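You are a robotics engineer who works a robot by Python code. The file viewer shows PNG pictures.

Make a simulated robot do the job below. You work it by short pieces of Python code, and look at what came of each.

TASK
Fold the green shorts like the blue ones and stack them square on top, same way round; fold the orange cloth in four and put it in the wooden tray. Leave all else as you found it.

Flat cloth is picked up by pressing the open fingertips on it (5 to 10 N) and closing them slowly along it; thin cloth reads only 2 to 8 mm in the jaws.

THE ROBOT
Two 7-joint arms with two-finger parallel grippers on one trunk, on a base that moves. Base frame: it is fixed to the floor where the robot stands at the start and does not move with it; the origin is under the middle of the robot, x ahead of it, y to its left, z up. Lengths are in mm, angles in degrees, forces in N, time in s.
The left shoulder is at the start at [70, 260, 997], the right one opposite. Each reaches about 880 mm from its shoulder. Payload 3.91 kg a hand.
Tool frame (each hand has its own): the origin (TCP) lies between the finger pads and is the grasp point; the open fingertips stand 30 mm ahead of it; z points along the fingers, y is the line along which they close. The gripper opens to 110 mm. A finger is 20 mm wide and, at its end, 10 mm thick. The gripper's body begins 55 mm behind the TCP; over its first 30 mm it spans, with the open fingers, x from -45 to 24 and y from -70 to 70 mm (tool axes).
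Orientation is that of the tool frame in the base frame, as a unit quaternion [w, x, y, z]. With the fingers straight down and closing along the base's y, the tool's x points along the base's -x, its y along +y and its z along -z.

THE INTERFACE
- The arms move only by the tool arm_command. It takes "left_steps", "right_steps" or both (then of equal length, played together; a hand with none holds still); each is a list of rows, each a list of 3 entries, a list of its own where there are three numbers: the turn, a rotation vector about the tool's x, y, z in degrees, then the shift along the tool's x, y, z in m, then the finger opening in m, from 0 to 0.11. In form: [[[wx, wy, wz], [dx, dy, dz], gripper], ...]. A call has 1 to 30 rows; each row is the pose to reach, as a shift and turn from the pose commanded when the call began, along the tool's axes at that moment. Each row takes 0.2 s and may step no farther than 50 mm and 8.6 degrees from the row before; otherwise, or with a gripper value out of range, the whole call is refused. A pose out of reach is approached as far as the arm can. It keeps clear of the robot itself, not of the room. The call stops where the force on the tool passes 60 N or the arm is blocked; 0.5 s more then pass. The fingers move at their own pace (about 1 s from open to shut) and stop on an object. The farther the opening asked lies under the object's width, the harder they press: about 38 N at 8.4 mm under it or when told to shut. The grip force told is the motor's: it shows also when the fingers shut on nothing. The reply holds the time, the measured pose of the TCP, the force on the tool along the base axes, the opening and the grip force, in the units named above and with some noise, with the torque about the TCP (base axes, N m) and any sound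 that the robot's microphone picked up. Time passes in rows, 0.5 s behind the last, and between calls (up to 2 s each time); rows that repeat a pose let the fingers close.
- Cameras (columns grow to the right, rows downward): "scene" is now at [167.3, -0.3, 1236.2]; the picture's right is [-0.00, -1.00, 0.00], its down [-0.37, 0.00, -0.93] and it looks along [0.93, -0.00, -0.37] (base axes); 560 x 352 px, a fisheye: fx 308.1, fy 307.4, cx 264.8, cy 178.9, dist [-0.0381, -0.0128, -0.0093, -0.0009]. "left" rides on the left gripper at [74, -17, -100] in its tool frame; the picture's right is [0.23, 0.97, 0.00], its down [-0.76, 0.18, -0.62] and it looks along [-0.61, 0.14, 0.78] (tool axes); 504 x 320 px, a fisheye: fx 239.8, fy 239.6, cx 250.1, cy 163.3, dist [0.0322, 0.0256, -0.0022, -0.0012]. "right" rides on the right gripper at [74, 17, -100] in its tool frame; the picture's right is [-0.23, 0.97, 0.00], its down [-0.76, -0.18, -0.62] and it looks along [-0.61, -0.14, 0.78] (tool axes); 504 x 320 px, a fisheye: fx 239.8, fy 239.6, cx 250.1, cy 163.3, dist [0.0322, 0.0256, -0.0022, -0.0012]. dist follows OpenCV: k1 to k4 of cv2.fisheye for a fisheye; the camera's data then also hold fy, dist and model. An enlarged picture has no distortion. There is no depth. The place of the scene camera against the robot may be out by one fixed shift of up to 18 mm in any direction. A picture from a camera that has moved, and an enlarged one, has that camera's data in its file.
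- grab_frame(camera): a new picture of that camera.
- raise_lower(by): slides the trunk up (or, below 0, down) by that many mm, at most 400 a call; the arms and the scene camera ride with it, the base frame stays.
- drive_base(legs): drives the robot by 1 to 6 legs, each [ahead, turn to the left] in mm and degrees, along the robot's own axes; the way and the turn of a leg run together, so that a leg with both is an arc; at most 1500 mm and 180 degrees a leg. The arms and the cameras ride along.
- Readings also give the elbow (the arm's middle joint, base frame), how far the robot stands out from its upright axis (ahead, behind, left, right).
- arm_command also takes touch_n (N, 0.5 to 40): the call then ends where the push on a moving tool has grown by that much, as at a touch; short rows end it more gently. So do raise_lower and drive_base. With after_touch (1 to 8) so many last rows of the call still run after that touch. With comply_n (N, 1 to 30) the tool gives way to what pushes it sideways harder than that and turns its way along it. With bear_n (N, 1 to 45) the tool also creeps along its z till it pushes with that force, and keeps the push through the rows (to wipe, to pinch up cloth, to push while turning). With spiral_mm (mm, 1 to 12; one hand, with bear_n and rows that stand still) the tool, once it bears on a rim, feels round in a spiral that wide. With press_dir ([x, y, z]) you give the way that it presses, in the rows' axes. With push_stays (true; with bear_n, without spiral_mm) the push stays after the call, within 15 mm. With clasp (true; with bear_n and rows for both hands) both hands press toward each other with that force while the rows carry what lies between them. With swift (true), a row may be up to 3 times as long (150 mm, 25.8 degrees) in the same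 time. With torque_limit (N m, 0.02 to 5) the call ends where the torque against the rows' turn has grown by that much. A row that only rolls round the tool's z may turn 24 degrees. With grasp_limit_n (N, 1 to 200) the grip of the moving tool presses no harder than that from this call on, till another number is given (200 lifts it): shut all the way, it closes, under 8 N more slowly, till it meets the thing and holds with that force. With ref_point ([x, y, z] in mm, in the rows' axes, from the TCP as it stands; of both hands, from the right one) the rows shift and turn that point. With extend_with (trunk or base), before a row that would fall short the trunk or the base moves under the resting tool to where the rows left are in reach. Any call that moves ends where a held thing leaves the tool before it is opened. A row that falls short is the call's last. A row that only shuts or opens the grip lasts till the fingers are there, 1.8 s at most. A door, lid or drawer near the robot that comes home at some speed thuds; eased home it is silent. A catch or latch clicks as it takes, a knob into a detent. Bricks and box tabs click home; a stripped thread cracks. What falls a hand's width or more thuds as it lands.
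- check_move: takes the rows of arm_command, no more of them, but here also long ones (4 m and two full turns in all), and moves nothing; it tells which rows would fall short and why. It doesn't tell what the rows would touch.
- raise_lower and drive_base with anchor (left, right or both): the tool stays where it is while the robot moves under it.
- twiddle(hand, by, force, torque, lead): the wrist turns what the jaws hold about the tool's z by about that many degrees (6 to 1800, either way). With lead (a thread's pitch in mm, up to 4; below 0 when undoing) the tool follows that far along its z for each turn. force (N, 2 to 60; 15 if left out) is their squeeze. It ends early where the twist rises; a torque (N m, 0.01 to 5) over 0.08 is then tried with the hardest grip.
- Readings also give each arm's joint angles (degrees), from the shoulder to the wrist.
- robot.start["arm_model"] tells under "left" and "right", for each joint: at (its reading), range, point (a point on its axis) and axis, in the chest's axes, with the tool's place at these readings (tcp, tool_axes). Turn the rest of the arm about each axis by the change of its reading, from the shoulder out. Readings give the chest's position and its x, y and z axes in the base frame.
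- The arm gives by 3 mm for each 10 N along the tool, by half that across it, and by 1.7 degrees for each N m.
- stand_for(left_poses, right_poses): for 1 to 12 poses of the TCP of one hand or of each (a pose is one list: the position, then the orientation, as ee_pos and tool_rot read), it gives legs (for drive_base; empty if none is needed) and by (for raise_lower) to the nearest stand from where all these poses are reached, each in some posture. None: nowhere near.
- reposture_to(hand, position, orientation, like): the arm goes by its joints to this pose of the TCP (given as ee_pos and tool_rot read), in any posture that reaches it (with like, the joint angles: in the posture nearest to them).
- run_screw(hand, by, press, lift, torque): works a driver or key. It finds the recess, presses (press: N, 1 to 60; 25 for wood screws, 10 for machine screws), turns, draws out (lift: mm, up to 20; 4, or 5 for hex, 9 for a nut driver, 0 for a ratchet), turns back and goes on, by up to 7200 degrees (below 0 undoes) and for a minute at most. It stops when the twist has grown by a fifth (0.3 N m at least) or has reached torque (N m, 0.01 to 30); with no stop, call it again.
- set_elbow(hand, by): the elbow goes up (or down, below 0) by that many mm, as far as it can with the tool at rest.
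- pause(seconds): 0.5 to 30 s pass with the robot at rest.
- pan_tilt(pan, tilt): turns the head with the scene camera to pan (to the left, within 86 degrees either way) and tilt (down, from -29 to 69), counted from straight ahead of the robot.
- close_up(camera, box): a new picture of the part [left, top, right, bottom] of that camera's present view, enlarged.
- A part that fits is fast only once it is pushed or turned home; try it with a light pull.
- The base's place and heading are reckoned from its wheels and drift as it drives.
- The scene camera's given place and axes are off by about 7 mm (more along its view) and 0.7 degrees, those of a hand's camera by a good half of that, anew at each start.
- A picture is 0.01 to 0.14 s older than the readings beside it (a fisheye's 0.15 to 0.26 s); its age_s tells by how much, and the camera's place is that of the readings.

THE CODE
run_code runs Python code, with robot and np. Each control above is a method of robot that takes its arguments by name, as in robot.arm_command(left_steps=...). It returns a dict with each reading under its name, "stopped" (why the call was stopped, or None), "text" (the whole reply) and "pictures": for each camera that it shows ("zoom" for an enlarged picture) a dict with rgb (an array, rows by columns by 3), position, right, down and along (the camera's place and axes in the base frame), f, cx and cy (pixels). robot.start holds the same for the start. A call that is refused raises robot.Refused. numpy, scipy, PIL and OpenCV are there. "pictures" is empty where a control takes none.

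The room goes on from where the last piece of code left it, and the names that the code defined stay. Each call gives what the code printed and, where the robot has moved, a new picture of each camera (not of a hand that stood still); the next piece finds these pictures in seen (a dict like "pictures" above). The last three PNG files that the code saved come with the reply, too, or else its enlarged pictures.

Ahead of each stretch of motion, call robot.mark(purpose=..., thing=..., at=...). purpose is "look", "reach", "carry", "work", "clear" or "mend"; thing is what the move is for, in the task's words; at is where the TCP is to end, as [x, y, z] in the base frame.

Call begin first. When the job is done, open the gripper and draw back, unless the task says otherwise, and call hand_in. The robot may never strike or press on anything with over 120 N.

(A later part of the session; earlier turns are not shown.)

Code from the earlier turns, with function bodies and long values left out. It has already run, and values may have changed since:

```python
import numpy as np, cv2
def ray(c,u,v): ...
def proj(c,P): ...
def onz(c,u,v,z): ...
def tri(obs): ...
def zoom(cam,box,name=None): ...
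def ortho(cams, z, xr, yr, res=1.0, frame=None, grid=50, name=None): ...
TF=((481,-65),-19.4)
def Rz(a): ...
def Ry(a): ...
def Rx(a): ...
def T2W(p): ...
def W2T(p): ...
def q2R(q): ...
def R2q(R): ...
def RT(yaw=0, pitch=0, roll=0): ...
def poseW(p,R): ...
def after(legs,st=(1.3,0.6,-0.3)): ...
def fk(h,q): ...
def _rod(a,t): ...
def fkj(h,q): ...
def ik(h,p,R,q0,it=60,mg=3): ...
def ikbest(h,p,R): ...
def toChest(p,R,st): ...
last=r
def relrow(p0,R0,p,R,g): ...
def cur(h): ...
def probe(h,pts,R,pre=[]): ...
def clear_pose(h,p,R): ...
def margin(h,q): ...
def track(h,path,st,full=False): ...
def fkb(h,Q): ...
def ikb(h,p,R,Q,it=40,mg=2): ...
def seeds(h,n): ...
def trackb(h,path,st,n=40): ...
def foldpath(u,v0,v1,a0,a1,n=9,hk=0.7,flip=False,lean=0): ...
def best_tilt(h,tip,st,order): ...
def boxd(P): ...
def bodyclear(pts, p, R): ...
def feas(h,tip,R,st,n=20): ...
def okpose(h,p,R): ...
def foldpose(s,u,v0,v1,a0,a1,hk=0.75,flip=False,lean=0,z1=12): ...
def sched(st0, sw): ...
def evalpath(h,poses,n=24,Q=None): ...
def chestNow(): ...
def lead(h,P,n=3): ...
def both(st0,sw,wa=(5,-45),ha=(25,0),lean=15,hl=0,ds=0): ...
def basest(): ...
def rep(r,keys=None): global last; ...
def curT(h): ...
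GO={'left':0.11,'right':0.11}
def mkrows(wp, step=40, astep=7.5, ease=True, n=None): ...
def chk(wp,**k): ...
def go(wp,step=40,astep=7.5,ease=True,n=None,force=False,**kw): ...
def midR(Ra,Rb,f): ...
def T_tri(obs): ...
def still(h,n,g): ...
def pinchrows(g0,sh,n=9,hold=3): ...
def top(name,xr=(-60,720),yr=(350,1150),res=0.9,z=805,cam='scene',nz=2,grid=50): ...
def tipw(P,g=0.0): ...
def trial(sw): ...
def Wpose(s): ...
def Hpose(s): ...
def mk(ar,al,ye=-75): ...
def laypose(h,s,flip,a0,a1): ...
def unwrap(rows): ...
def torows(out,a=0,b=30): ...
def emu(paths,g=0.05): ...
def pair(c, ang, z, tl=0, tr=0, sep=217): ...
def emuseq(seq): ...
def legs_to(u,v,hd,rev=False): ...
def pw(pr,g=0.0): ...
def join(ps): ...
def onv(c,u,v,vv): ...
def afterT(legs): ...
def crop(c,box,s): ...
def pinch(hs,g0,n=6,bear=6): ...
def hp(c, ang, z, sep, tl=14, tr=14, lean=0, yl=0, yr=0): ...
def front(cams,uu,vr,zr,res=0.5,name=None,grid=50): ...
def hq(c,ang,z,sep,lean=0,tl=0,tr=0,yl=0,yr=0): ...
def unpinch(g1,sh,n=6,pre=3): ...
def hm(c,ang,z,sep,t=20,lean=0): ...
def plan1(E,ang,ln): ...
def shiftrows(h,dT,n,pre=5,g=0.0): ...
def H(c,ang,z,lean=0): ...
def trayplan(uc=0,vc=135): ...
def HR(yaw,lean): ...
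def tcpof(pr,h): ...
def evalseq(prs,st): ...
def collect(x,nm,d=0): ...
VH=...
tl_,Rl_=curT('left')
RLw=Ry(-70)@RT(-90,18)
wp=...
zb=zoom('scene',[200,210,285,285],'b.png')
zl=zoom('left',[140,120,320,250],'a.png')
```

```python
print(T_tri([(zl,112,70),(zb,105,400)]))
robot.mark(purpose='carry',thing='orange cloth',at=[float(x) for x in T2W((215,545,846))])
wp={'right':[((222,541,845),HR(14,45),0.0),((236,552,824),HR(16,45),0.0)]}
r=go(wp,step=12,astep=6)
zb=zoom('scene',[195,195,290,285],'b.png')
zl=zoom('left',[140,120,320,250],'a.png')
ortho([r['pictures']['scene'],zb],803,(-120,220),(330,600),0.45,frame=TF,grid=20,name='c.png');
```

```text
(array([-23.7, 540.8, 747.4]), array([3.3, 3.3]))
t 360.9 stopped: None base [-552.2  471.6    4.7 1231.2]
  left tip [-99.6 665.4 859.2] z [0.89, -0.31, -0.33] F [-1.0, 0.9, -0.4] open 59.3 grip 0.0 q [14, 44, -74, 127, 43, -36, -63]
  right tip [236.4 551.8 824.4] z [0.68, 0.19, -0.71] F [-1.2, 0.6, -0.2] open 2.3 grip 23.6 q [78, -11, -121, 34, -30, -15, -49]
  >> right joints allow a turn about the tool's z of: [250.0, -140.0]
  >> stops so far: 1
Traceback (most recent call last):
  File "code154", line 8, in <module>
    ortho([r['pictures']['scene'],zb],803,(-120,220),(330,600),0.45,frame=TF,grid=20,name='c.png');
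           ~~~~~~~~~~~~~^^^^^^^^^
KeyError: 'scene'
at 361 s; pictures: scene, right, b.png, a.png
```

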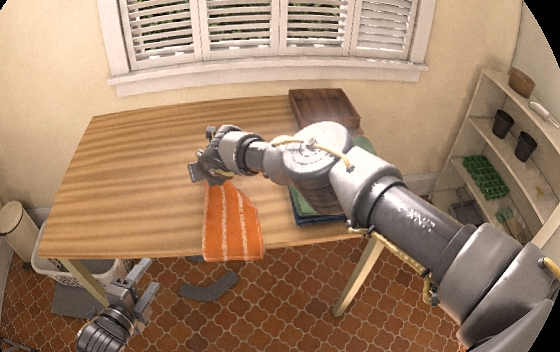

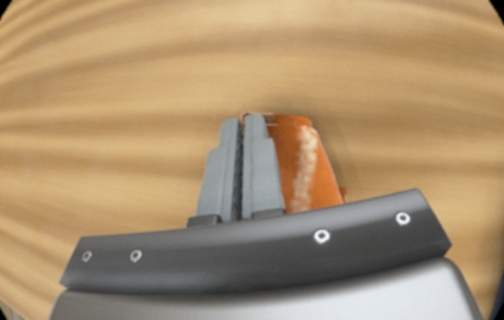

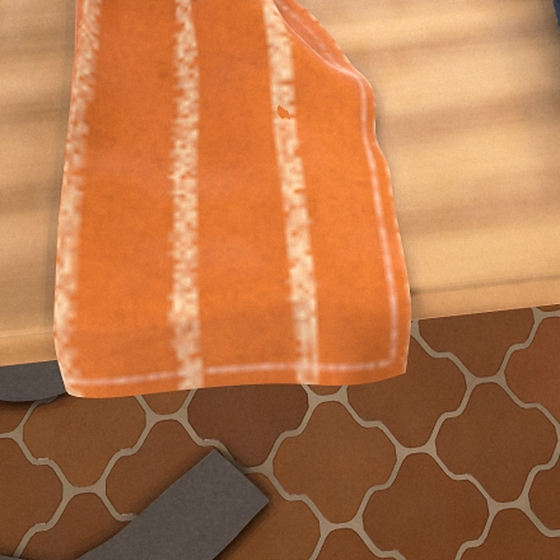

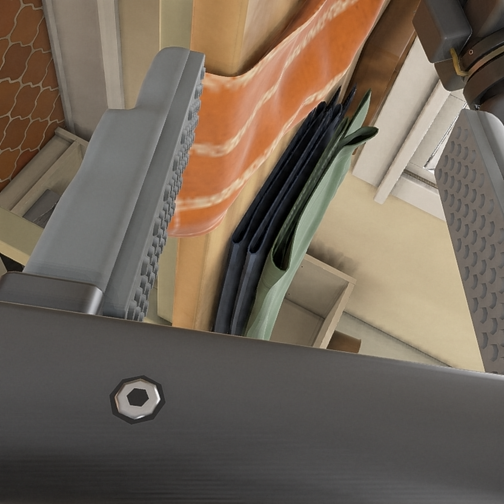

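```python
def onV(c,x,y,vv):
    d=Rz(-TF[1])@ray(c,x,y);p=W2T(c['position']);return (p+d*(vv-p[1])/d[1]).round(0)
ortho([seen['scene'],zb],803,(-120,220),(330,600),0.45,frame=TF,grid=20,name='c.png')
print('stripe2',[onV(zl,*p,503).tolist() for p in [(300,85),(262,120),(235,142),(215,151),(196,149)]])
print('stripe3',[onV(zl,*p,454).tolist() for p in [(280,145),(240,180),(215,197),(198,203),(182,200)]])
print('edge',[onV(zl,*p,408).tolist() for p in [(235,208),(210,228),(190,235),(170,234)]])
print('crease',[onV(zl,*p,556).tolist() for p in [(260,62),(240,75),(222,77),(206,72)]])
print('table top edge',[W2T(onz(zl,*p,800)).round(0).tolist() for p in [(245,10),(235,60),(207,260),(200,320)]])
print('table lower edge',[W2T(onz(zl,*p,775)).round(0).tolist() for p in [(192,10),(176,260),(172,320)]])
for nm,p in (('crease corner',(68,395)),('s2',(190,388)),('s3',(308,384)),('open corner',(405,372))):
    print(nm,[W2T(onz(zb,*p,z)).round(0).tolist() for z in (785,775,765)])
```

```text
stripe2 [[54.0, 503.0, 820.0], [17.0, 503.0, 813.0], [-6.0, 503.0, 808.0], [-17.0, 503.0, 801.0], [-21.0, 503.0, 792.0]]
stripe3 [[44.0, 454.0, 821.0], [5.0, 454.0, 812.0], [-14.0, 454.0, 804.0], [-23.0, 454.0, 798.0], [-26.0, 454.0, 789.0]]
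edge [[12.0, 408.0, 810.0], [-11.0, 408.0, 803.0], [-22.0, 408.0, 794.0], [-28.0, 408.0, 783.0]]
crease [[7.0, 556.0, 808.0], [-7.0, 556.0, 804.0], [-13.0, 556.0, 798.0], [-15.0, 556.0, 790.0]]
table top edge [[-3.0, 591.0, 800.0], [-5.0, 562.0, 800.0], [1.0, 334.0, 800.0], [9.0, 184.0, 800.0]]
table lower edge [[-4.0, 578.0, 775.0], [-2.0, 314.0, 775.0], [-2.0, 177.0, 775.0]]
crease corner [[-23.0, 561.0, 785.0], [-17.0, 563.0, 775.0], [-11.0, 564.0, 765.0]]
s2 [[-26.0, 511.0, 785.0], [-20.0, 511.0, 775.0], [-14.0, 512.0, 765.0]]
s3 [[-30.0, 462.0, 785.0], [-25.0, 462.0, 775.0], [-19.0, 462.0, 765.0]]
open corner [[-30.0, 421.0, 785.0], [-24.0, 420.0, 775.0], [-18.0, 419.0, 765.0]]
at 361 s; pictures: c.png
```

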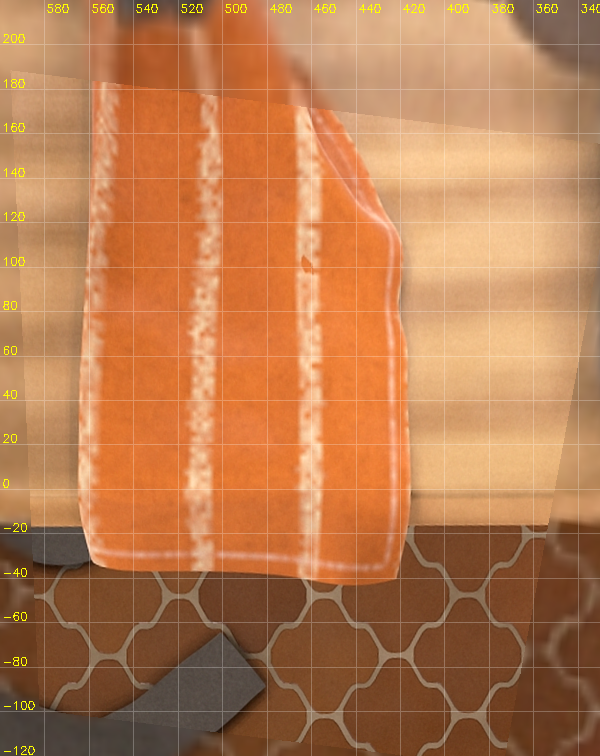

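```python
stB=basest()
for ln in (90,100,110):
  for tl in (12,18):
    prs=[hp((-70,490),0,790,104,tl,tl,ln),hp((-9,490),0,797,104,tl,tl,ln),hp((-12,490),0,860,104,tl,tl,85),hp((60,490),0,1000,104,tl,tl,72),hp((130,490),0,1190,104,tl,tl,72)]
    print(ln,tl,evalseq(prs[:2],stB),evalseq(prs,stB),emuseq([(p,stB) for p in prs]))
```

```text
90 12 [(0, 25), (0, 16)] [(0, 14), (0, 2)] right hand would fall short: row 5 (row 5: the arm would meet the robot's body; short by 98.0 mm and 0.0
90 18 [(0, 3), (0, 33)] [(0, 2), (0, 20)] every row is in reach
100 12 [(0, 3), (0, 2)] [(0, 12), (0, 3)] right hand would fall short: row 5 (row 5: the arm would meet the robot's body; short by 98.0 mm and 0.0
100 18 [(0, 17), (0, 29)] [(0, 2), (0, 20)] every row is in reach
110 12 [(0, 22), (0, 10)] [(0, 15), (0, 2)] right hand would fall short: row 5 (row 5: the arm would meet the robot's body; short by 98.0 mm and 0.0
110 18 [(0, 14), (0, 30)] [(0, 3), (0, 20)] every row is in reach
at 361 s; pictures: scene
```

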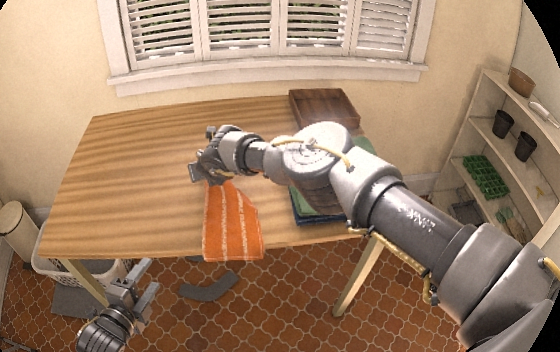

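```python
RLAY=HR(16,45)
pre=hp((-72,491),0,788,104,18,18,100)
tl_,Rl_=curT('left')
Rp=pre['right'][1]
wpA={'right':[((243,554,824),RLAY,0.0)]}
wpB={'right':[((236,552,868),RLAY,0.03),((120,490,925),midR(RLAY,Rp,0.25),0.04),((-20,435,915),midR(RLAY,Rp,0.6),0.045),((-85,425,845),midR(RLAY,Rp,0.9),0.05),(pre['right'][0],Rp,0.05)],
     'left':[((-100,660,857),midR(Rl_,pre['left'][1],0.05),0.058),((-100,635,845),midR(Rl_,pre['left'][1],0.3),0.056),((-96,600,825),midR(Rl_,pre['left'][1],0.6),0.053),((-85,565,800),midR(Rl_,pre['left'][1],0.9),0.05),(pre['left'][0],pre['left'][1],0.05)]}
print(chk(wpB))
```

```text
(18, 'every row is in reach')
at 361 s; pictures: scene
```

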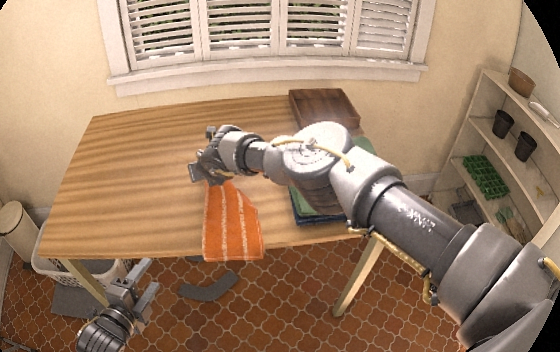

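```python
p0,R0=cur('right');d=R0.T@(Rz(TF[1])@np.array([7.,2,0]))/1000
d=[float(x) for x in d]
robot.mark(purpose='carry',thing='orange cloth',at=[float(x) for x in T2W((222,548,845))])
r=robot.arm_command(right_steps=[[[0,0,0],[x*0.5 for x in d],0.0],[[0,0,0],d,0.0],[[0,0,0],d,0.0],[[0,0,0],d,0.012],[[0,0,0],d,0.025]]);rep(r);GO['right']=0.025
robot.mark(purpose='reach',thing='orange cloth',at=[float(x) for x in T2W((-100,491,783))])
r=go(wpB,step=32,astep=6.5)
zb=zoom('scene',[185,180,300,295],'b.png')
```

```text
t 363.1 stopped: None base [-552.2  471.6    4.7 1231.2]
  left tip [-99.6 665.4 859.2] z [0.89, -0.31, -0.33] F [-1.5, 0.9, -0.6] open 59.3 grip 0.1 q [14, 44, -74, 127, 43, -36, -63]
  right tip [243.6 553.6 824.1] z [0.68, 0.19, -0.71] F [-0.6, 0.8, -0.5] open 24.6 grip 0.0 q [76, -13, -121, 28, -29, -11, -51]
  >> right joints allow a turn about the tool's z of: [250.0, -140.0]
  >> stops so far: 1
t 367.5 stopped: None base [-552.2  471.6    4.7 1231.6]
  left tip [-71.4 542.8 788.2] z [0.94, -0.31, 0.16] F [-1.4, 0.9, -0.4] open 50.3 grip 0.1 q [9, 16, -75, 82, 55, 12, -68]
  right tip [-72.4 438.5 786.8] z [0.94, 0.31, 0.17] F [-0.5, 0.1, -1.0] open 49.5 grip 0.0 q [8, 16, -80, 81, 69, 8, -67]
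  >> left joints allow a turn about the tool's z of: [110.0, -280.0]
  >> right joints allow a turn about the tool's z of: [270.0, -110.0]
  >> stops so far: 1
at 367 s; pictures: scene, right, left, b.png
```

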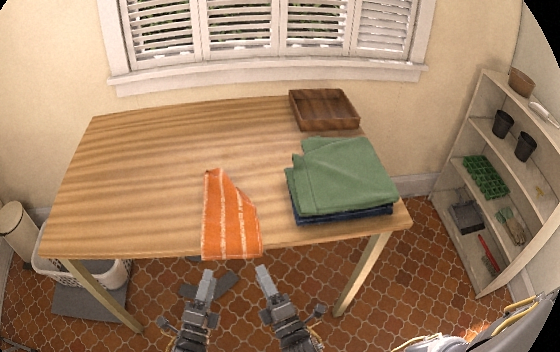

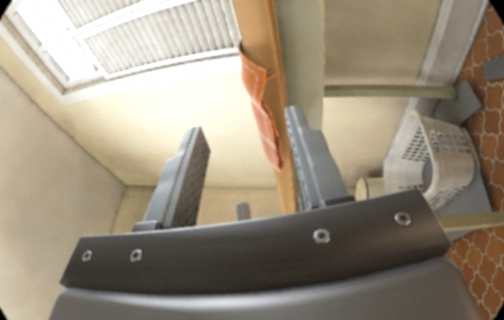

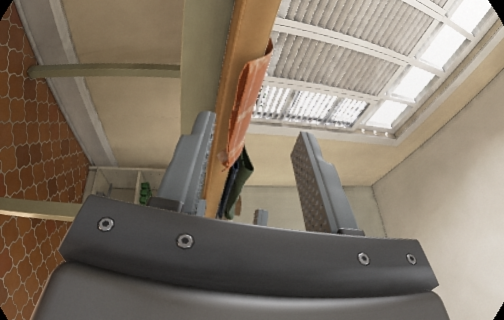

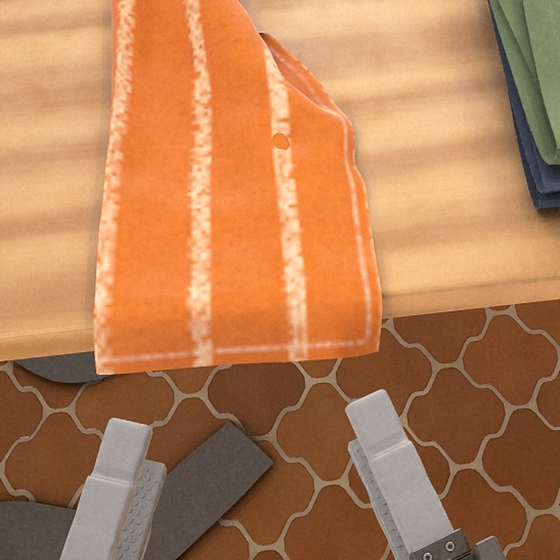

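```python
zr=zoom('right',[200,35,335,180],'a.png')
zl=zoom('left',[175,30,320,175],'b.png')
zb=zoom('scene',[190,230,280,290],'c.png')
```

```text
at 367 s; pictures: a.png, b.png, c.png
```

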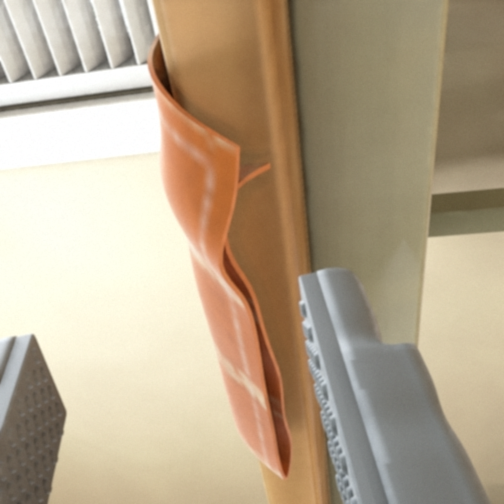

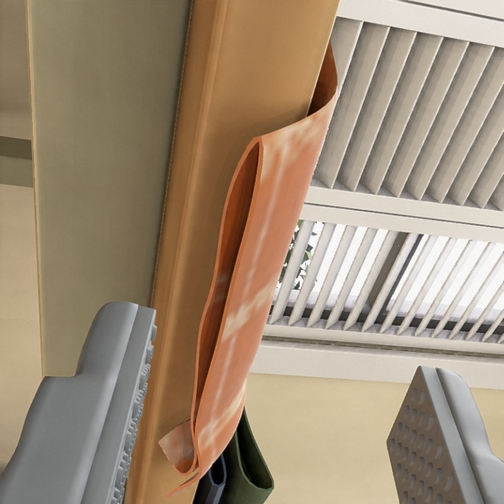

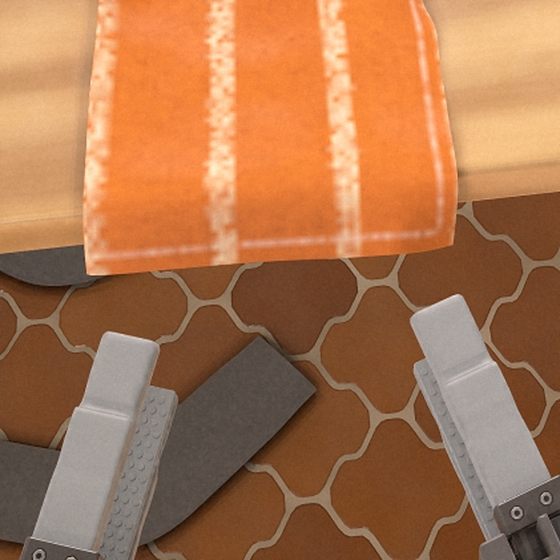

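```python
print('crease',T_tri([(zl,260,137),(zr,285,478)]),T_tri([(zl,260,137),(zb,87,275)]))
print('outer',T_tri([(zl,168,493),(zr,240,147)]),T_tri([(zr,240,147),(zb,454,244)]))
print('inner',T_tri([(zl,159,441),(zr,269,166)]))
print('s2 end',T_tri([(zl,224,334),(zr,264,402)]))
print(W2T(zl['position']),W2T(zr['position']))
for nm,c,ps in (('L top',zl,[(338,2),(310,115)]),('L bot',zl,[(190,2),(152,300)]),('R top',zr,[(152,2),(172,95),(266,490)]),('R bot',zr,[(290,2),(312,270)])):
    for p in ps:
        d=Rz(-TF[1])@ray(c,*p);o=W2T(c['position'])
        print(nm,[(o+d*(uu-o[0])/d[0]).round(1).tolist() for uu in (0,-8)])
```

```text
crease (array([-31.7, 565.5, 785.1]), array([1.3, 1.3])) (array([-25. , 564.7, 789.1]), array([3.5, 3.5]))
outer (array([-34.2, 423.4, 780.2]), array([3.2, 3.2])) (array([-24.4, 424.9, 779.8]), array([4.3, 4.3]))
inner (array([-21.8, 438. , 776.2]), array([2.8, 2.8]))
s2 end (array([-36.3, 511.2, 786.1]), array([2.1, 2.1]))
[-167.9  653.7  753.3] [-168.9  328.2  752.1]
L top [[0.0, 579.1, 804.1], [-8.0, 582.7, 801.7]]
L top [[0.0, 552.5, 805.3], [-8.0, 557.3, 802.8]]
L bot [[0.0, 573.6, 772.4], [-8.0, 577.4, 771.5]]
L bot [[0.0, 484.2, 772.6], [-8.0, 492.2, 771.7]]
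R top [[0.0, 407.9, 796.5], [-8.0, 404.1, 794.4]]
R top [[0.0, 430.1, 797.4], [-8.0, 425.2, 795.3]]
R top [[0.0, 630.6, 801.3], [-8.0, 616.3, 799.0]]
R bot [[0.0, 413.1, 766.5], [-8.0, 409.0, 765.8]]
R bot [[0.0, 492.8, 768.4], [-8.0, 485.1, 767.6]]
at 367 s; pictures: none, as the robot has not moved
```

```python
robot.mark(purpose='reach',thing='orange cloth',at=[float(x) for x in T2W((-49,500,782))])
r=go(join([pw(hp((-21,500),0,787,100,18,18,100),0.05)]),step=14,touch_n=4)
zr=zoom('right',[180,30,335,185],'a.png')
zl=zoom('left',[165,30,320,185],'b.png')
zb=zoom('scene',[190,220,280,290],'c.png')
```

```text
t 370.1 stopped: None base [-552.2  471.6    4.7 1231.6]
  left tip [-21.4 550.  787.4] z [0.94, -0.31, 0.17] F [0.0, -0.3, -0.1] open 50.3 grip 0.1 q [13, 14, -72, 75, 51, 12, -64]
  right tip [-20.2 450.2 787.6] z [0.94, 0.31, 0.16] F [0.2, 0.2, 0.1] open 49.5 grip 0.1 q [13, 13, -77, 75, 64, 6, -64]
  >> left joints allow a turn about the tool's z of: [130.0, -280.0]
  >> right joints allow a turn about the tool's z of: [270.0, -120.0]
  >> stops so far: 1
at 370 s; pictures: scene, right, left, a.png, b.png, c.png
```

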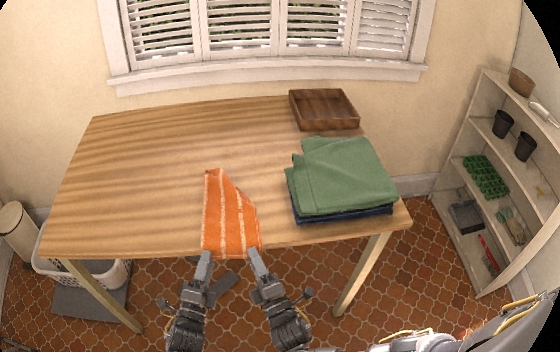

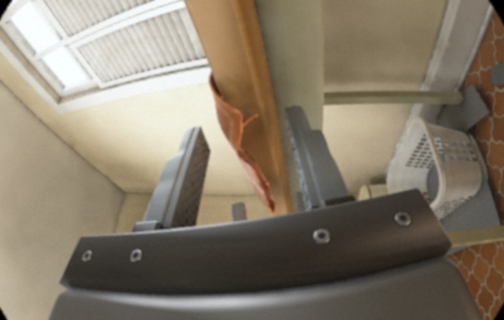

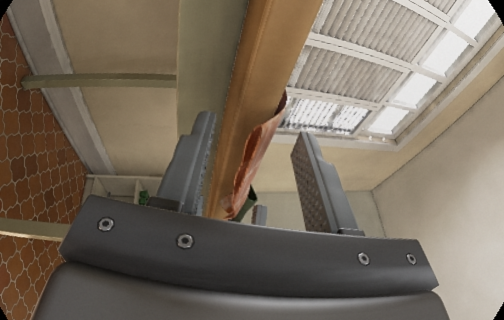

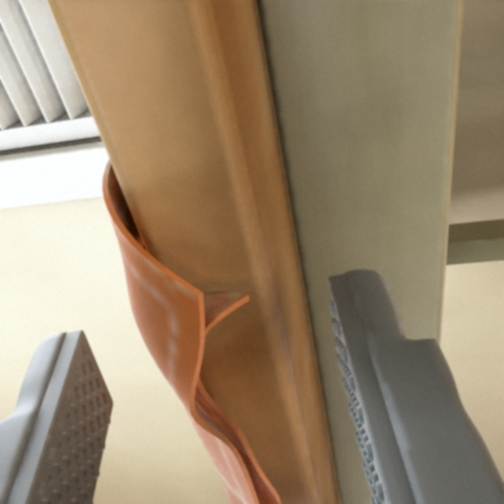

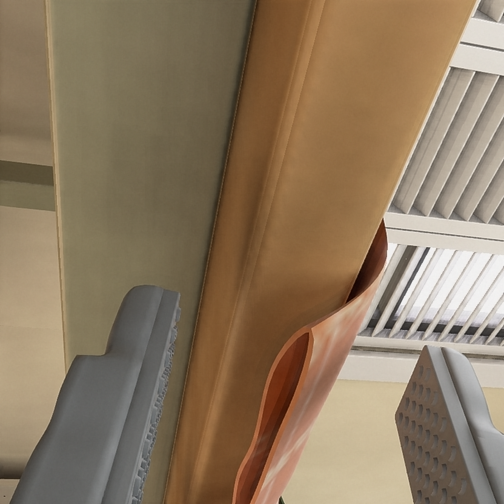

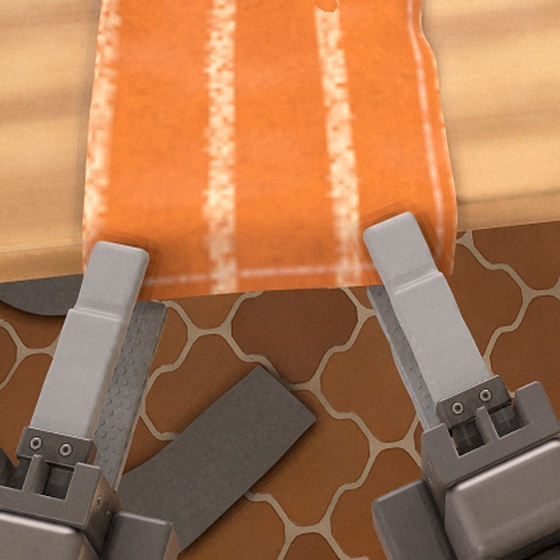

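```python
def toolpt(h,x,y,z):
    p,R=cur(h);return p+R@np.array([x,y,z])
for h,c in (('left',zl),('right',zr)):
    g=last[h+'_opening']/2
    for y in (-g,g):
        for x in (10,-10):
            P=toolpt(h,x,y,30);print(h,x,round(y),W2T(P).round(1),proj(c,P).round(0),'scene',proj(zb,toolpt(h,x,y*(g+9)/g,30)).round(0))
print('outer',T_tri([(zr,202,293),(zb,454,272)]))
for nm,c,p in (('R outer',zr,(202,293)),('R inner',zr,(249,297)),('R edge/cloth',zr,(109,162)),('R inner leaves table',zr,(143,245)),('L crease',zl,(310,327)),('L edge/cloth',zl,(383,218))):
    print(nm,[onV(c,*p,vv).tolist() for vv in ((416,420,424,432,438) if nm[0]=='R' else (561,564,567))])
```

```text
left 10 -25 [-13.9 559.5 763.2] [171. 271.] scene [121. 323.]
left -10 -25 [-20.  540.5 762.1] [159. 353.] scene [167. 332.]
left 10 25 [-22.8 559.5 812.7] [404. 321.] scene [ 96. 263.]
left -10 25 [-28.8 540.5 811.7] [375. 395.] scene [146. 273.]
right 10 -25 [-21.4 440.8 812.6] [106. 320.] scene [404. 227.]
right -10 -25 [-27.5 459.9 811.4] [135. 394.] scene [357. 247.]
right 10 25 [-12.9 440.6 763.8] [337. 271.] scene [406. 288.]
right -10 25 [-19.  459.6 762.6] [348. 353.] scene [362. 308.]
outer (array([-28.1, 424.3, 788. ]), array([3.3, 3.3]))
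R outer [[-41.0, 416.0, 783.0], [-37.0, 420.0, 784.0], [-33.0, 424.0, 786.0], [-25.0, 432.0, 789.0], [-19.0, 438.0, 791.0]]
R inner [[-42.0, 416.0, 775.0], [-38.0, 420.0, 776.0], [-34.0, 424.0, 777.0], [-27.0, 432.0, 779.0], [-21.0, 438.0, 781.0]]
R edge/cloth [[-3.0, 416.0, 806.0], [3.0, 420.0, 809.0], [9.0, 424.0, 812.0], [20.0, 432.0, 817.0], [29.0, 438.0, 821.0]]
R inner leaves table [[-28.0, 416.0, 795.0], [-23.0, 420.0, 797.0], [-19.0, 424.0, 799.0], [-9.0, 432.0, 803.0], [-3.0, 438.0, 807.0]]
L crease [[-28.0, 561.0, 791.0], [-30.0, 564.0, 789.0], [-33.0, 567.0, 788.0]]
L edge/cloth [[8.0, 561.0, 813.0], [4.0, 564.0, 812.0], [1.0, 567.0, 810.0]]
at 370 s; pictures: none, as the robot has not moved
```

```python
robot.mark(purpose='reach',thing='orange cloth',at=[float(x) for x in T2W((-43,500,799))])
seq=[pw(hp((-18,500),0,789,100,18,18,100),0.046),pw(hp((-16,500),0,797,100,18,18,100),0.028),pw(hp((-15,500),0,804,100,18,18,100),0.012),pw(hp((-14.5,500),0,805,100,18,18,100),0.0)]
out={h:[(T2W(s[h][0])-30*(Rz(TF[1])@s[h][1])[:,2],Rz(TF[1])@s[h][1],s[h][2]) for s in [seq[0],seq[1],seq[1],seq[2],seq[2],seq[3],seq[3],seq[3]]] for h in ('left','right')}
for h in out:
    l=out[h];l[1]=((l[0][0]+l[2][0])/2,l[1][1],0.037);l[3]=((l[2][0]+l[4][0])/2,l[3][1],0.02)
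r=robot.arm_command(**torows(out));rep(r);GO['left']=GO['right']=0.0
zr=zoom('right',[180,30,335,185],'a.png')
zl=zoom('left',[165,30,320,185],'b.png')
zb=zoom('scene',[190,220,280,290],'c.png')
```

```text
t 371.8 stopped: None base [-552.2  471.6    4.7 1231.4]
  left tip [-15.4 549.2 781.3] z [0.94, -0.32, 0.09] F [3.5, -7.0, -47.1] open 14.0 grip 36.0 q [14, 15, -72, 79, 48, 7, -65]
  right tip [-14.6 449.5 801.7] z [0.94, 0.31, 0.16] F [-7.0, 1.6, -0.9] open 3.5 grip 7.9 q [14, 14, -77, 80, 63, 4, -66]
  >> left joints allow a turn about the tool's z of: [120.0, -270.0]
  >> right joints allow a turn about the tool's z of: [270.0, -110.0]
  >> stops so far: 1
at 372 s; pictures: scene, right, left, a.png, b.png, c.png
```

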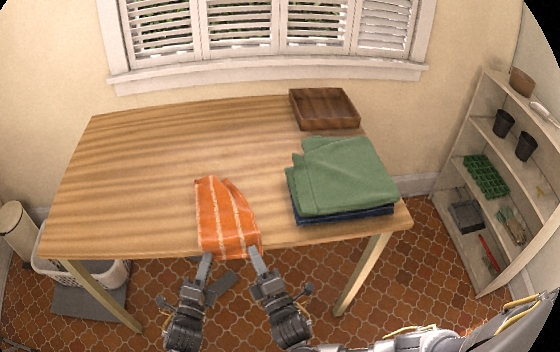

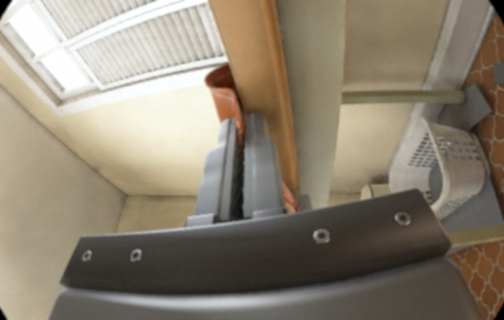

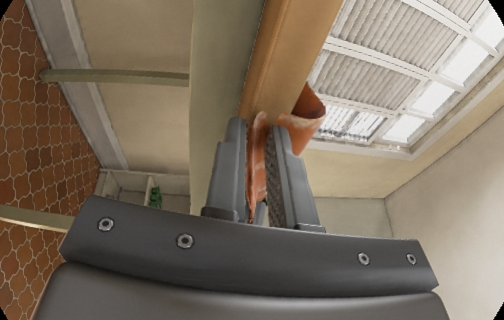

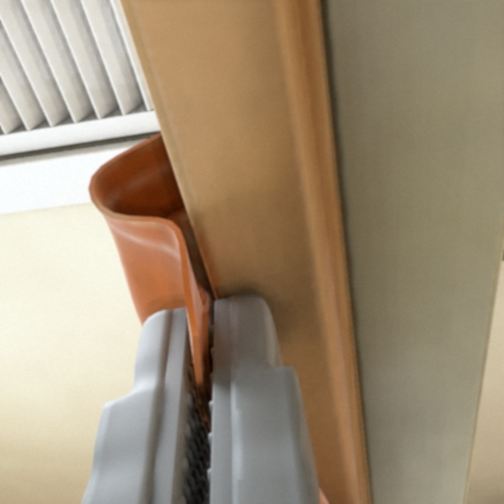

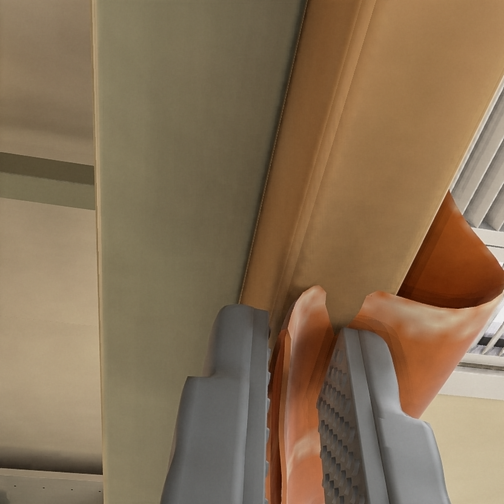

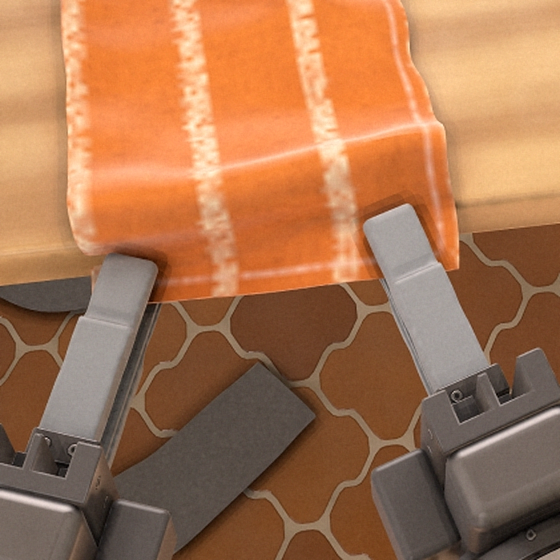

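```python
def tr_(h,dT):
    p0,R0=cur(h);return [float(x) for x in R0.T@(Rz(TF[1])@np.array(dT,float))/1000]
robot.mark(purpose='mend',thing='orange cloth',at=[float(x) for x in T2W((-50,500,790))])
Ls=[[[0,0,0],tr_('left',(-1,0,-17)),0.012],[[0,0,0],tr_('left',(-4,0,-19)),0.008],[[0,0,0],tr_('left',(-7,0,-18)),0.0],[[0,0,0],tr_('left',(-7,0,-15)),0.0],[[0,0,0],tr_('left',(-7,0,-12)),0.0]]
Rs=[[[0,0,0],tr_('right',(-2,0,0)),0.0],[[0,0,0],tr_('right',(-4,0,0)),0.0],[[0,0,0],tr_('right',(-6,0,0)),0.0],[[0,0,0],tr_('right',(-7,0,0)),0.0],[[0,0,0],tr_('right',(-7,0,0)),0.0]]
r=robot.arm_command(left_steps=Ls,right_steps=Rs);rep(r)
zr=zoom('right',[180,30,335,185],'a.png')
zl=zoom('left',[165,30,320,185],'b.png')
zb=zoom('scene',[185,170,290,290],'c.png')
```

```text
t 373.2 stopped: None base [-552.2  471.6    4.7 1231.4]
  left tip [-21.2 550.2 792.7] z [0.94, -0.31, 0.17] F [-0.3, -0.2, 0.3] open 2.7 grip 12.5 q [14, 14, -74, 76, 52, 11, -64]
  right tip [-22.5 449.8 804.9] z [0.94, 0.31, 0.17] F [0.4, 0.3, 0.4] open 3.5 grip 7.5 q [13, 14, -77, 80, 64, 4, -67]
  >> left joints allow a turn about the tool's z of: [120.0, -280.0]
  >> right joints allow a turn about the tool's z of: [270.0, -110.0]
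  >> stops so far: 1
at 373 s; pictures: scene, right, left, a.png, b.png, c.png
```

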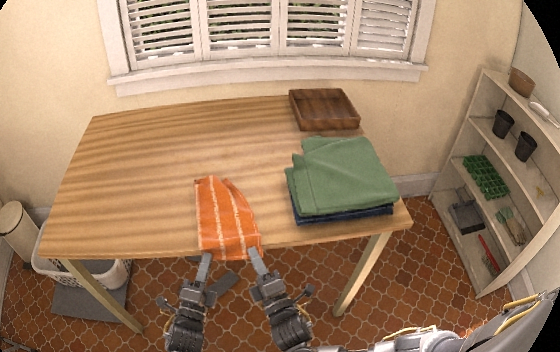

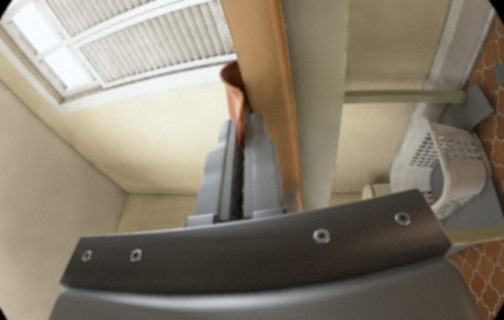

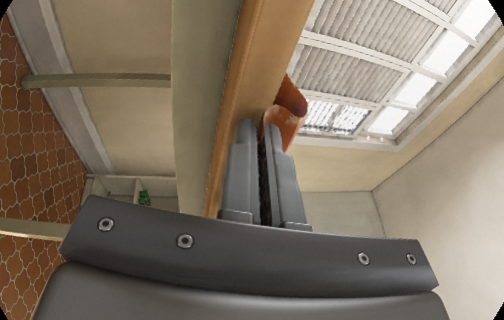

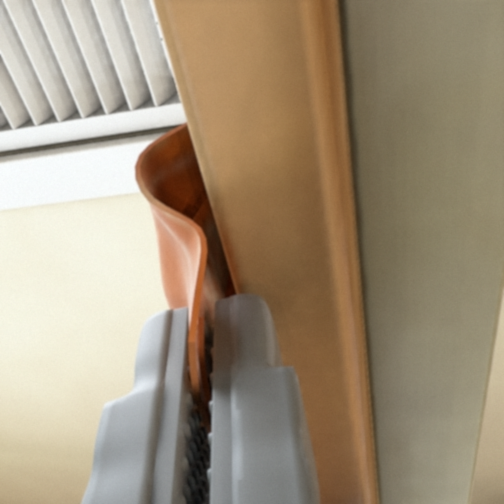

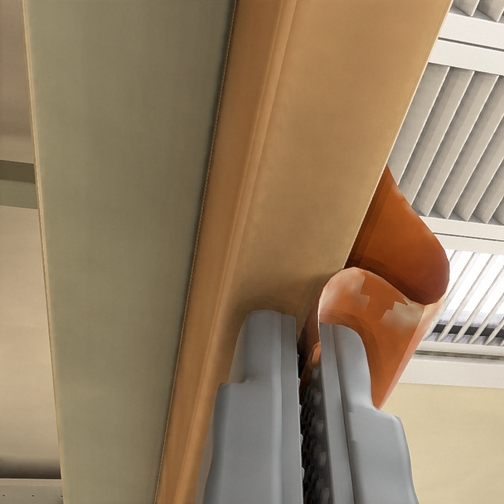

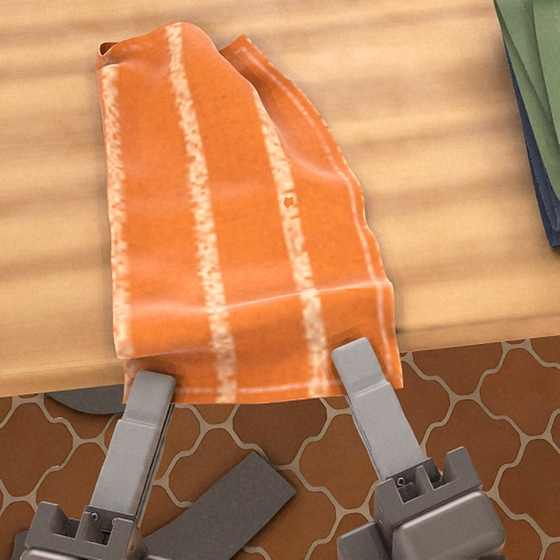

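```python
stB=basest();stT=(-134,473,-20,1231)
TLZ=18;SP=100
lift=[hp((-24,500),0,840,SP,TLZ,TLZ,92),hp((10,500),0,930,SP,TLZ,TLZ,82),hp((70,497),0,1040,SP,TLZ,TLZ,76),hp((130,492),0,1130,SP,TLZ,TLZ,73),hp((150,490),0,1190,SP,TLZ,TLZ,72)]
print(chk(join([pw(p) for p in lift])))
zl_=[hp((450,131),0,1190,SP,TLZ,TLZ,70),hp((460,131),0,1120,SP,TLZ,TLZ,62),hp((540,131),0,1050,SP,TLZ,TLZ,52),hp((610,131),0,965,SP,TLZ,TLZ,42),hp((600,131),0,930,SP,TLZ,TLZ,38),hp((530,131),0,885,SP,TLZ,TLZ,28),hp((470,131),0,824,SP,TLZ,TLZ,17)]
for s_ in [stT,(-150,473,-22,1231),(-160,450,-22,1231),(-170,440,-25,1231)]:
    print(s_,emuseq([(p,stB) for p in lift]+[(p,s_) for p in zl_]), np.hypot(s_[0]-53,s_[1]-58))
```

```text
(14, 'every row is in reach')
(-134, 473, -20, 1231) right hand would fall short: row 6, 8, 9, 10, 11 (row 6: the arm would meet the robot's body; short by 80.0 mm and 22.0 455.18567640030153
(-150, 473, -22, 1231) left hand would fall short: row 6 (row 6: the arm would meet the robot's body; short by 5.0 mm and 2.0 | right hand would fall short: row 6, 7, 8, 9, 10, 11, 12 (row 6: the arm can't take that pose from this posture; short by 55.0 mm and 23.0 461.98917736241395
(-160, 450, -22, 1231) right hand would fall short: row 6, 7, 8, 9, 10, 11, 12 (row 6: the arm would meet the robot's body; short by 34.0 mm and 23.0 446.13114663739856
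(-170, 440, -25, 1231) right hand would fall short: row 6, 9, 10, 11 (row 6: the arm can't take that pose from this posture; short by 24.0 mm and 27.0 442.32680226276136
at 373 s; pictures: scene
```

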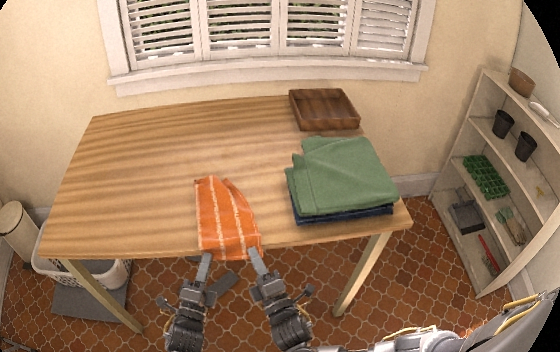

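```python
def dens(seq,k=2):
    o=[]
    for (a,sa),(b,sb) in zip(seq[:-1],seq[1:]):
        o.append((a,sa))
    return seq
def test(liftp,zcB,layp,stT,tl=18):
    sB=stB;sB2=(stB[0],stB[1],stB[2],zcB)
    seq=[(hp(c,0,z,SP,tl,tl,ln),sB) for c,z,ln in liftp]+[(hp((u,131),0,z,SP,tl,tl,ln),(stT[0],stT[1],stT[2],zc)) for u,z,ln,zc in layp]
    return emuseq(seq)
layA=lambda zc0,zc1,l0:[(450,1190,l0,zc0),(455,1120,l0,zc1),(540,1050,50,zc1),(610,965,42,zc1),(600,930,38,zc1),(530,885,28,zc1),(470,824,17,zc1)]
for l0 in (40,50,60):
  for zc0,zc1 in ((1330,1260),(1370,1300),(1300,1231)):
    lp=[((-24,500),840,92),((10,500),930,75),((80,497),1000,(75+l0)/2),((140,490),1190-(zc0-1231),l0)]
    print(l0,zc0,test(lp,zc0,layA(zc0,zc1,l0),stT))
```

```text
40 1330 right hand would fall short: row 5, 6, 7, 8, 9, 10 (row 5: joint 6 at its end (1 is at the shoulder); short by 21.0 mm and 6.0
40 1370 right hand would fall short: row 7, 8, 9, 10 (row 7: the arm would meet the robot's body; short by 98.0 mm and 9.0
40 1300 right hand would fall short: row 5, 6, 7 (row 5: joint 6 at its end (1 is at the shoulder); short by 37.0 mm and 10.0
50 1330 right hand would fall short: row 7, 8, 9, 10 (row 7: the arm would meet the robot's body; short by 61.0 mm and 0.0
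50 1370 right hand would fall short: row 5, 7, 8, 9, 10, 11 (row 5: the arm would meet the robot's body; short by 68.0 mm and 19.0
50 1300 right hand would fall short: row 5, 6, 7, 8 (row 5: joint 6 at its end (1 is at the shoulder); short by 6.0 mm and 2.0
60 1330 right hand would fall short: row 5, 7, 8, 9, 10 (row 5: the arm would meet the robot's body; short by 84.0 mm and 24.0
60 1370 right hand would fall short: row 5 (row 5: the arm would meet the robot's body; short by 80.0 mm and 22.0
60 1300 right hand would fall short: row 5, 7, 8, 9, 10 (row 5: the arm would meet the robot's body; short by 64.0 mm and 18.0
at 373 s; pictures: scene
```

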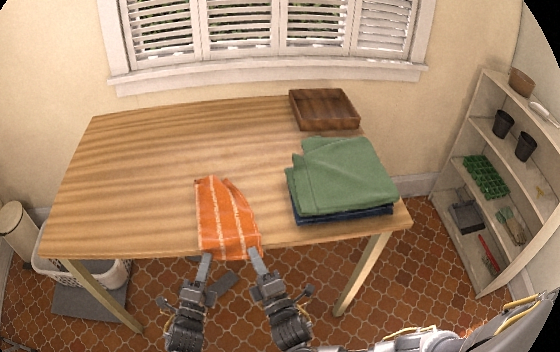

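```python
def sols(h,pr,st,n=400):
    p,R=toChest(*tcpof(pr,h),st);Q,e,pts=ikb(h,p,R,seeds(h,n),45,mg=3);m=e<1
    return Q[m],pts[m]
def show(h,pr,st):
    Q,pts=sols(h,pr,st);o=np.argsort(Q[:,0]);Q=Q[o];pts=pts[o]
    if len(Q)==0: print('   none');return
    lastq=None
    keep=[]
    for q,p in zip(Q,pts):
        if all(np.abs(q-k).max()>22 for k in keep): keep.append(q);print('   ',q.round().astype(int).tolist(),'elbow',p[3].round().astype(int).tolist())
for nm,pr,s_ in [('lift top',hp((150,490),0,1190,SP,18,18,72),stB),('T top',hp((450,131),0,1190,SP,18,18,70),stT),('T far',hp((610,131),0,965,SP,18,18,42),stT),('T end',hp((470,131),0,824,SP,18,18,17),stT)]:
    for h in ('right','left'):
        print(nm,h);show(h,pr,s_)
```

```text
lift top right
    [44, -8, -15, 112, 1, -83, -81] elbow [352, -202, -247]
    [45, -8, -20, 111, 26, -83, -101] elbow [354, -196, -243]
    [45, -8, -9, 111, -25, -83, -59] elbow [357, -205, -242]
    [47, -10, -24, 110, 51, -83, -122] elbow [361, -183, -230]
    [48, -7, -4, 110, -51, -83, -37] elbow [369, -211, -228]
    [50, -14, -23, 108, 72, -82, -145] elbow [367, -157, -212]
    [52, -5, -4, 108, -72, -82, -15] elbow [386, -227, -207]
    [63, 11, -26, 107, -81, -72, 20] elbow [415, -319, -146]
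    [74, 22, -48, 108, -72, -64, 35] elbow [422, -379, -77]
    [88, 27, -70, 109, -62, -58, 47] elbow [420, -408, 0]
    [105, 28, -96, 110, -50, -53, 58] elbow [408, -409, 89]
    [121, 22, -120, 111, -38, -48, 70] elbow [387, -377, 172]
    [133, 11, -142, 111, -23, -45, 82] elbow [360, -311, 240]
lift top left
    [44, -20, -8, 105, -5, -79, -88] elbow [339, 126, -232]
    [46, -15, -8, 104, -27, -78, -65] elbow [354, 155, -229]
    [50, -9, -10, 102, -46, -76, -40] elbow [375, 194, -216]
    [56, -1, -19, 101, -57, -71, -17] elbow [399, 245, -188]
    [65, 11, -37, 101, -58, -64, 5] elbow [422, 311, -134]
    [79, 19, -60, 102, -52, -56, 23] elbow [432, 361, -52]
    [94, 23, -82, 103, -44, -50, 37] elbow [430, 377, 30]
    [110, 21, -105, 103, -33, -45, 51] elbow [416, 365, 114]
    [125, 12, -130, 104, -20, -41, 66] elbow [389, 316, 198]
T top right
    [-63, 132, 60, 109, -9, -13, 26] elbow [321, -523, 110]
    [-51, 140, 36, 109, 8, -13, 33] elbow [319, -488, 173]
    [59, 25, -10, 103, -81, -31, -1] elbow [381, -417, -151]
    [65, 38, -32, 106, -62, -23, 5] elbow [360, -482, -105]
    [77, 47, -55, 107, -46, -18, 11] elbow [343, -520, -46]
    [91, 51, -79, 108, -32, -15, 16] elbow [332, -534, 10]
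    [106, 51, -102, 109, -19, -13, 22] elbow [325, -534, 66]
    [121, 46, -127, 109, -4, -13, 28] elbow [320, -515, 129]
    [130, -11, 142, 103, 81, -31, 60] elbow [374, -206, 220]
T top left
    [64, -20, -32, 89, -80, -111, 28] elbow [396, 118, -132]
    [66, -13, -43, 93, -57, -106, 16] elbow [411, 154, -129]
    [68, -8, -52, 96, -35, -104, 3] elbow [421, 181, -121]
    [72, -5, -63, 97, -8, -103, -12] elbow [430, 202, -104]
    [76, -3, -72, 97, 14, -103, -25] elbow [436, 209, -84]
    [80, -3, -81, 96, 36, -104, -37] elbow [441, 208, -61]
    [86, -5, -92, 93, 61, -107, -52] elbow [443, 195, -30]
    [123, -17, -112, 89, -81, -36, 118] elbow [372, 120, 181]
T far right
    [64, -10, 29, 39, -22, -71, -107] elbow [420, -212, -139]
    [65, -14, 35, 42, 0, -74, -131] elbow [417, -184, -133]
    [67, -3, 18, 30, -40, -61, -85] elbow [429, -251, -123]
    [69, -17, 42, 39, 22, -71, -154] elbow [423, -171, -108]
    [75, 3, -6, 14, -50, -39, -66] elbow [443, -275, -67]
    [83, -13, 74, 20, 49, -47, 169] elbow [444, -206, -38]
    [84, 5, -81, 18, -49, 16, -13] elbow [448, -265, -33]
    [87, 10, -102, 33, -36, 22, 9] elbow [447, -298, -25]
    [92, 11, -125, 40, -17, 27, 32] elbow [447, -306, -3]
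T far left
    [55, -20, -23, 52, 25, -65, -72] elbow [373, 119, -180]
    [56, -14, -31, 54, 8, -68, -50] elbow [385, 152, -182]
    [59, -10, -37, 54, -11, -68, -28] elbow [400, 178, -169]
    [64, -7, -44, 51, -28, -64, -5] elbow [416, 195, -142]
    [72, -5, -58, 47, -41, -55, 17] elbow [431, 202, -102]
    [81, -5, -78, 43, -48, -40, 39] elbow [440, 196, -55]
    [89, -7, -102, 43, -48, -24, 59] elbow [441, 181, -15]
    [96, -11, -125, 46, -42, -10, 79] elbow [436, 161, 19]
T end right
    [47, -12, 23, 58, -6, -95, -117] elbow [362, -196, -234]
    [48, -12, 19, 57, 17, -95, -136] elbow [365, -190, -228]
    [48, -9, 28, 53, -35, -94, -92] elbow [369, -216, -229]
    [51, -13, 17, 51, 42, -93, -157] elbow [378, -185, -208]
    [52, -3, 25, 43, -59, -87, -68] elbow [385, -250, -211]
    [59, 6, 1, 30, -73, -63, -45] elbow [408, -297, -169]
    [64, 9, -23, 27, -75, -41, -33] elbow [419, -310, -140]
    [64, -15, 37, 34, 70, -73, 169] elbow [414, -181, -140]
    [68, 12, -46, 28, -74, -21, -23] elbow [425, -315, -121]
    [72, 14, -68, 34, -70, -4, -11] elbow [429, -324, -105]
    [74, -14, 70, 27, 75, -45, 152] elbow [432, -198, -95]
    [77, 16, -91, 42, -60, 11, 4] elbow [432, -337, -83]
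    [81, -11, 106, 30, 73, -14, 135] elbow [440, -216, -69]
    [84, 17, -113, 50, -44, 22, 21] elbow [436, -344, -53]
    [86, -9, 129, 38, 66, 4, 121] elbow [444, -222, -48]
    [90, 15, -136, 56, -23, 29, 40] elbow [442, -335, -19]
T end left
    [39, -20, -22, 61, 5, -80, -49] elbow [315, 120, -253]
    [42, -16, -23, 60, -20, -79, -24] elbow [332, 142, -248]
    [47, -13, -28, 55, -41, -73, 1] elbow [358, 162, -227]
    [55, -9, -41, 49, -56, -61, 23] elbow [387, 178, -191]
    [65, -7, -63, 46, -61, -42, 45] elbow [413, 185, -144]
    [73, -7, -86, 48, -59, -25, 61] elbow [427, 183, -104]
    [82, -9, -109, 51, -51, -9, 78] elbow [434, 174, -63]
    [90, -13, -131, 56, -38, 2, 96] elbow [433, 153, -23]
at 373 s; pictures: none, as the robot has not moved
```

```python
layF=[(450,1190,70,1231),(460,1120,62,1231),(540,1050,52,1231),(610,965,42,1231),(600,930,38,1231),(530,885,28,1231),(470,824,17,1231)]
for lo_ in (50,35,20):
  for zz in (900,960):
    lp=[((-22,500),840,88),((0,500),zz-30,(88+lo_)/2),((40,500),zz,lo_),((90,497),zz+80,lo_+8),((130,492),1120,max(lo_+15,55)),((150,490),1190,70)]
    print(lo_,zz,test(lp,1231,layF,stT))
```

```text
50 900 right hand would fall short: row 7, 9, 10, 11, 12 (row 7: the arm would meet the robot's body; short by 81.0 mm and 22.0
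50 960 right hand would fall short: row 9, 10, 11, 12 (row 9: the arm would meet the robot's body; short by 91.0 mm and 9.0
35 900 right hand would fall short: row 7, 9, 10, 11, 12 (row 7: the arm would meet the robot's body; short by 77.0 mm and 21.0
35 960 right hand would fall short: row 9, 10, 11, 12 (row 9: the arm would meet the robot's body; short by 91.0 mm and 9.0
20 900 right hand would fall short: row 7, 9, 10, 11, 12 (row 7: the arm would meet the robot's body; short by 77.0 mm and 21.0
20 960 right hand would fall short: row 3, 4, 7, 9, 10, 11, 12 (row 3: joint 6 at its end (1 is at the shoulder); short by 4.0 mm and 2.0
at 373 s; pictures: scene
```

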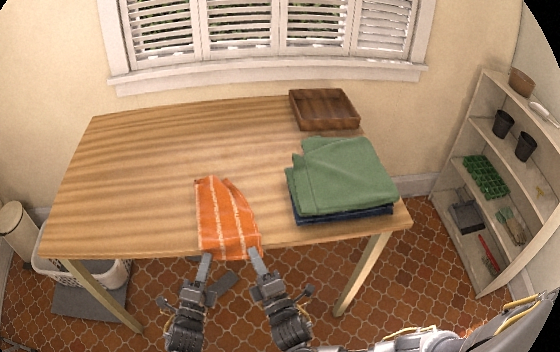

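```python
robot.mark(purpose='carry',thing='orange cloth',at=[float(x) for x in T2W((15,500,975))])
lp=[((-25,500),840,90),((0,500),900,72),((40,500),960,58)]
r=go(join([pw(hp(c,0,z,SP,18,18,ln)) for c,z,ln in lp]),step=25,astep=6)
print(r['left_elbow'],r['right_elbow'])
zb=zoom('scene',[160,130,310,290],'c.png')
```

```text
t 375.9 stopped: None base [-552.2  471.6    4.7 1231.8]
  left tip [ 41.  549.7 959.9] z [0.81, -0.31, -0.5] F [0.6, -0.5, 0.1] open 2.7 grip 13.1 q [32, 14, -38, 116, -38, -70, -16]
  right tip [ 40.3 450.6 959.7] z [0.81, 0.3, -0.5] F [0.5, 0.2, -0.2] open 3.5 grip 7.3 q [27, 14, -52, 121, 38, -77, -76]
  >> left joints allow a turn about the tool's z of: [240.0, -80.0]
  >> right joints allow a turn about the tool's z of: [80.0, -280.0]
  >> stops so far: 1
[481.0, 815.0, 930.0] [286.0, 181.0, 909.0]
at 376 s; pictures: scene, right, left, c.png
```

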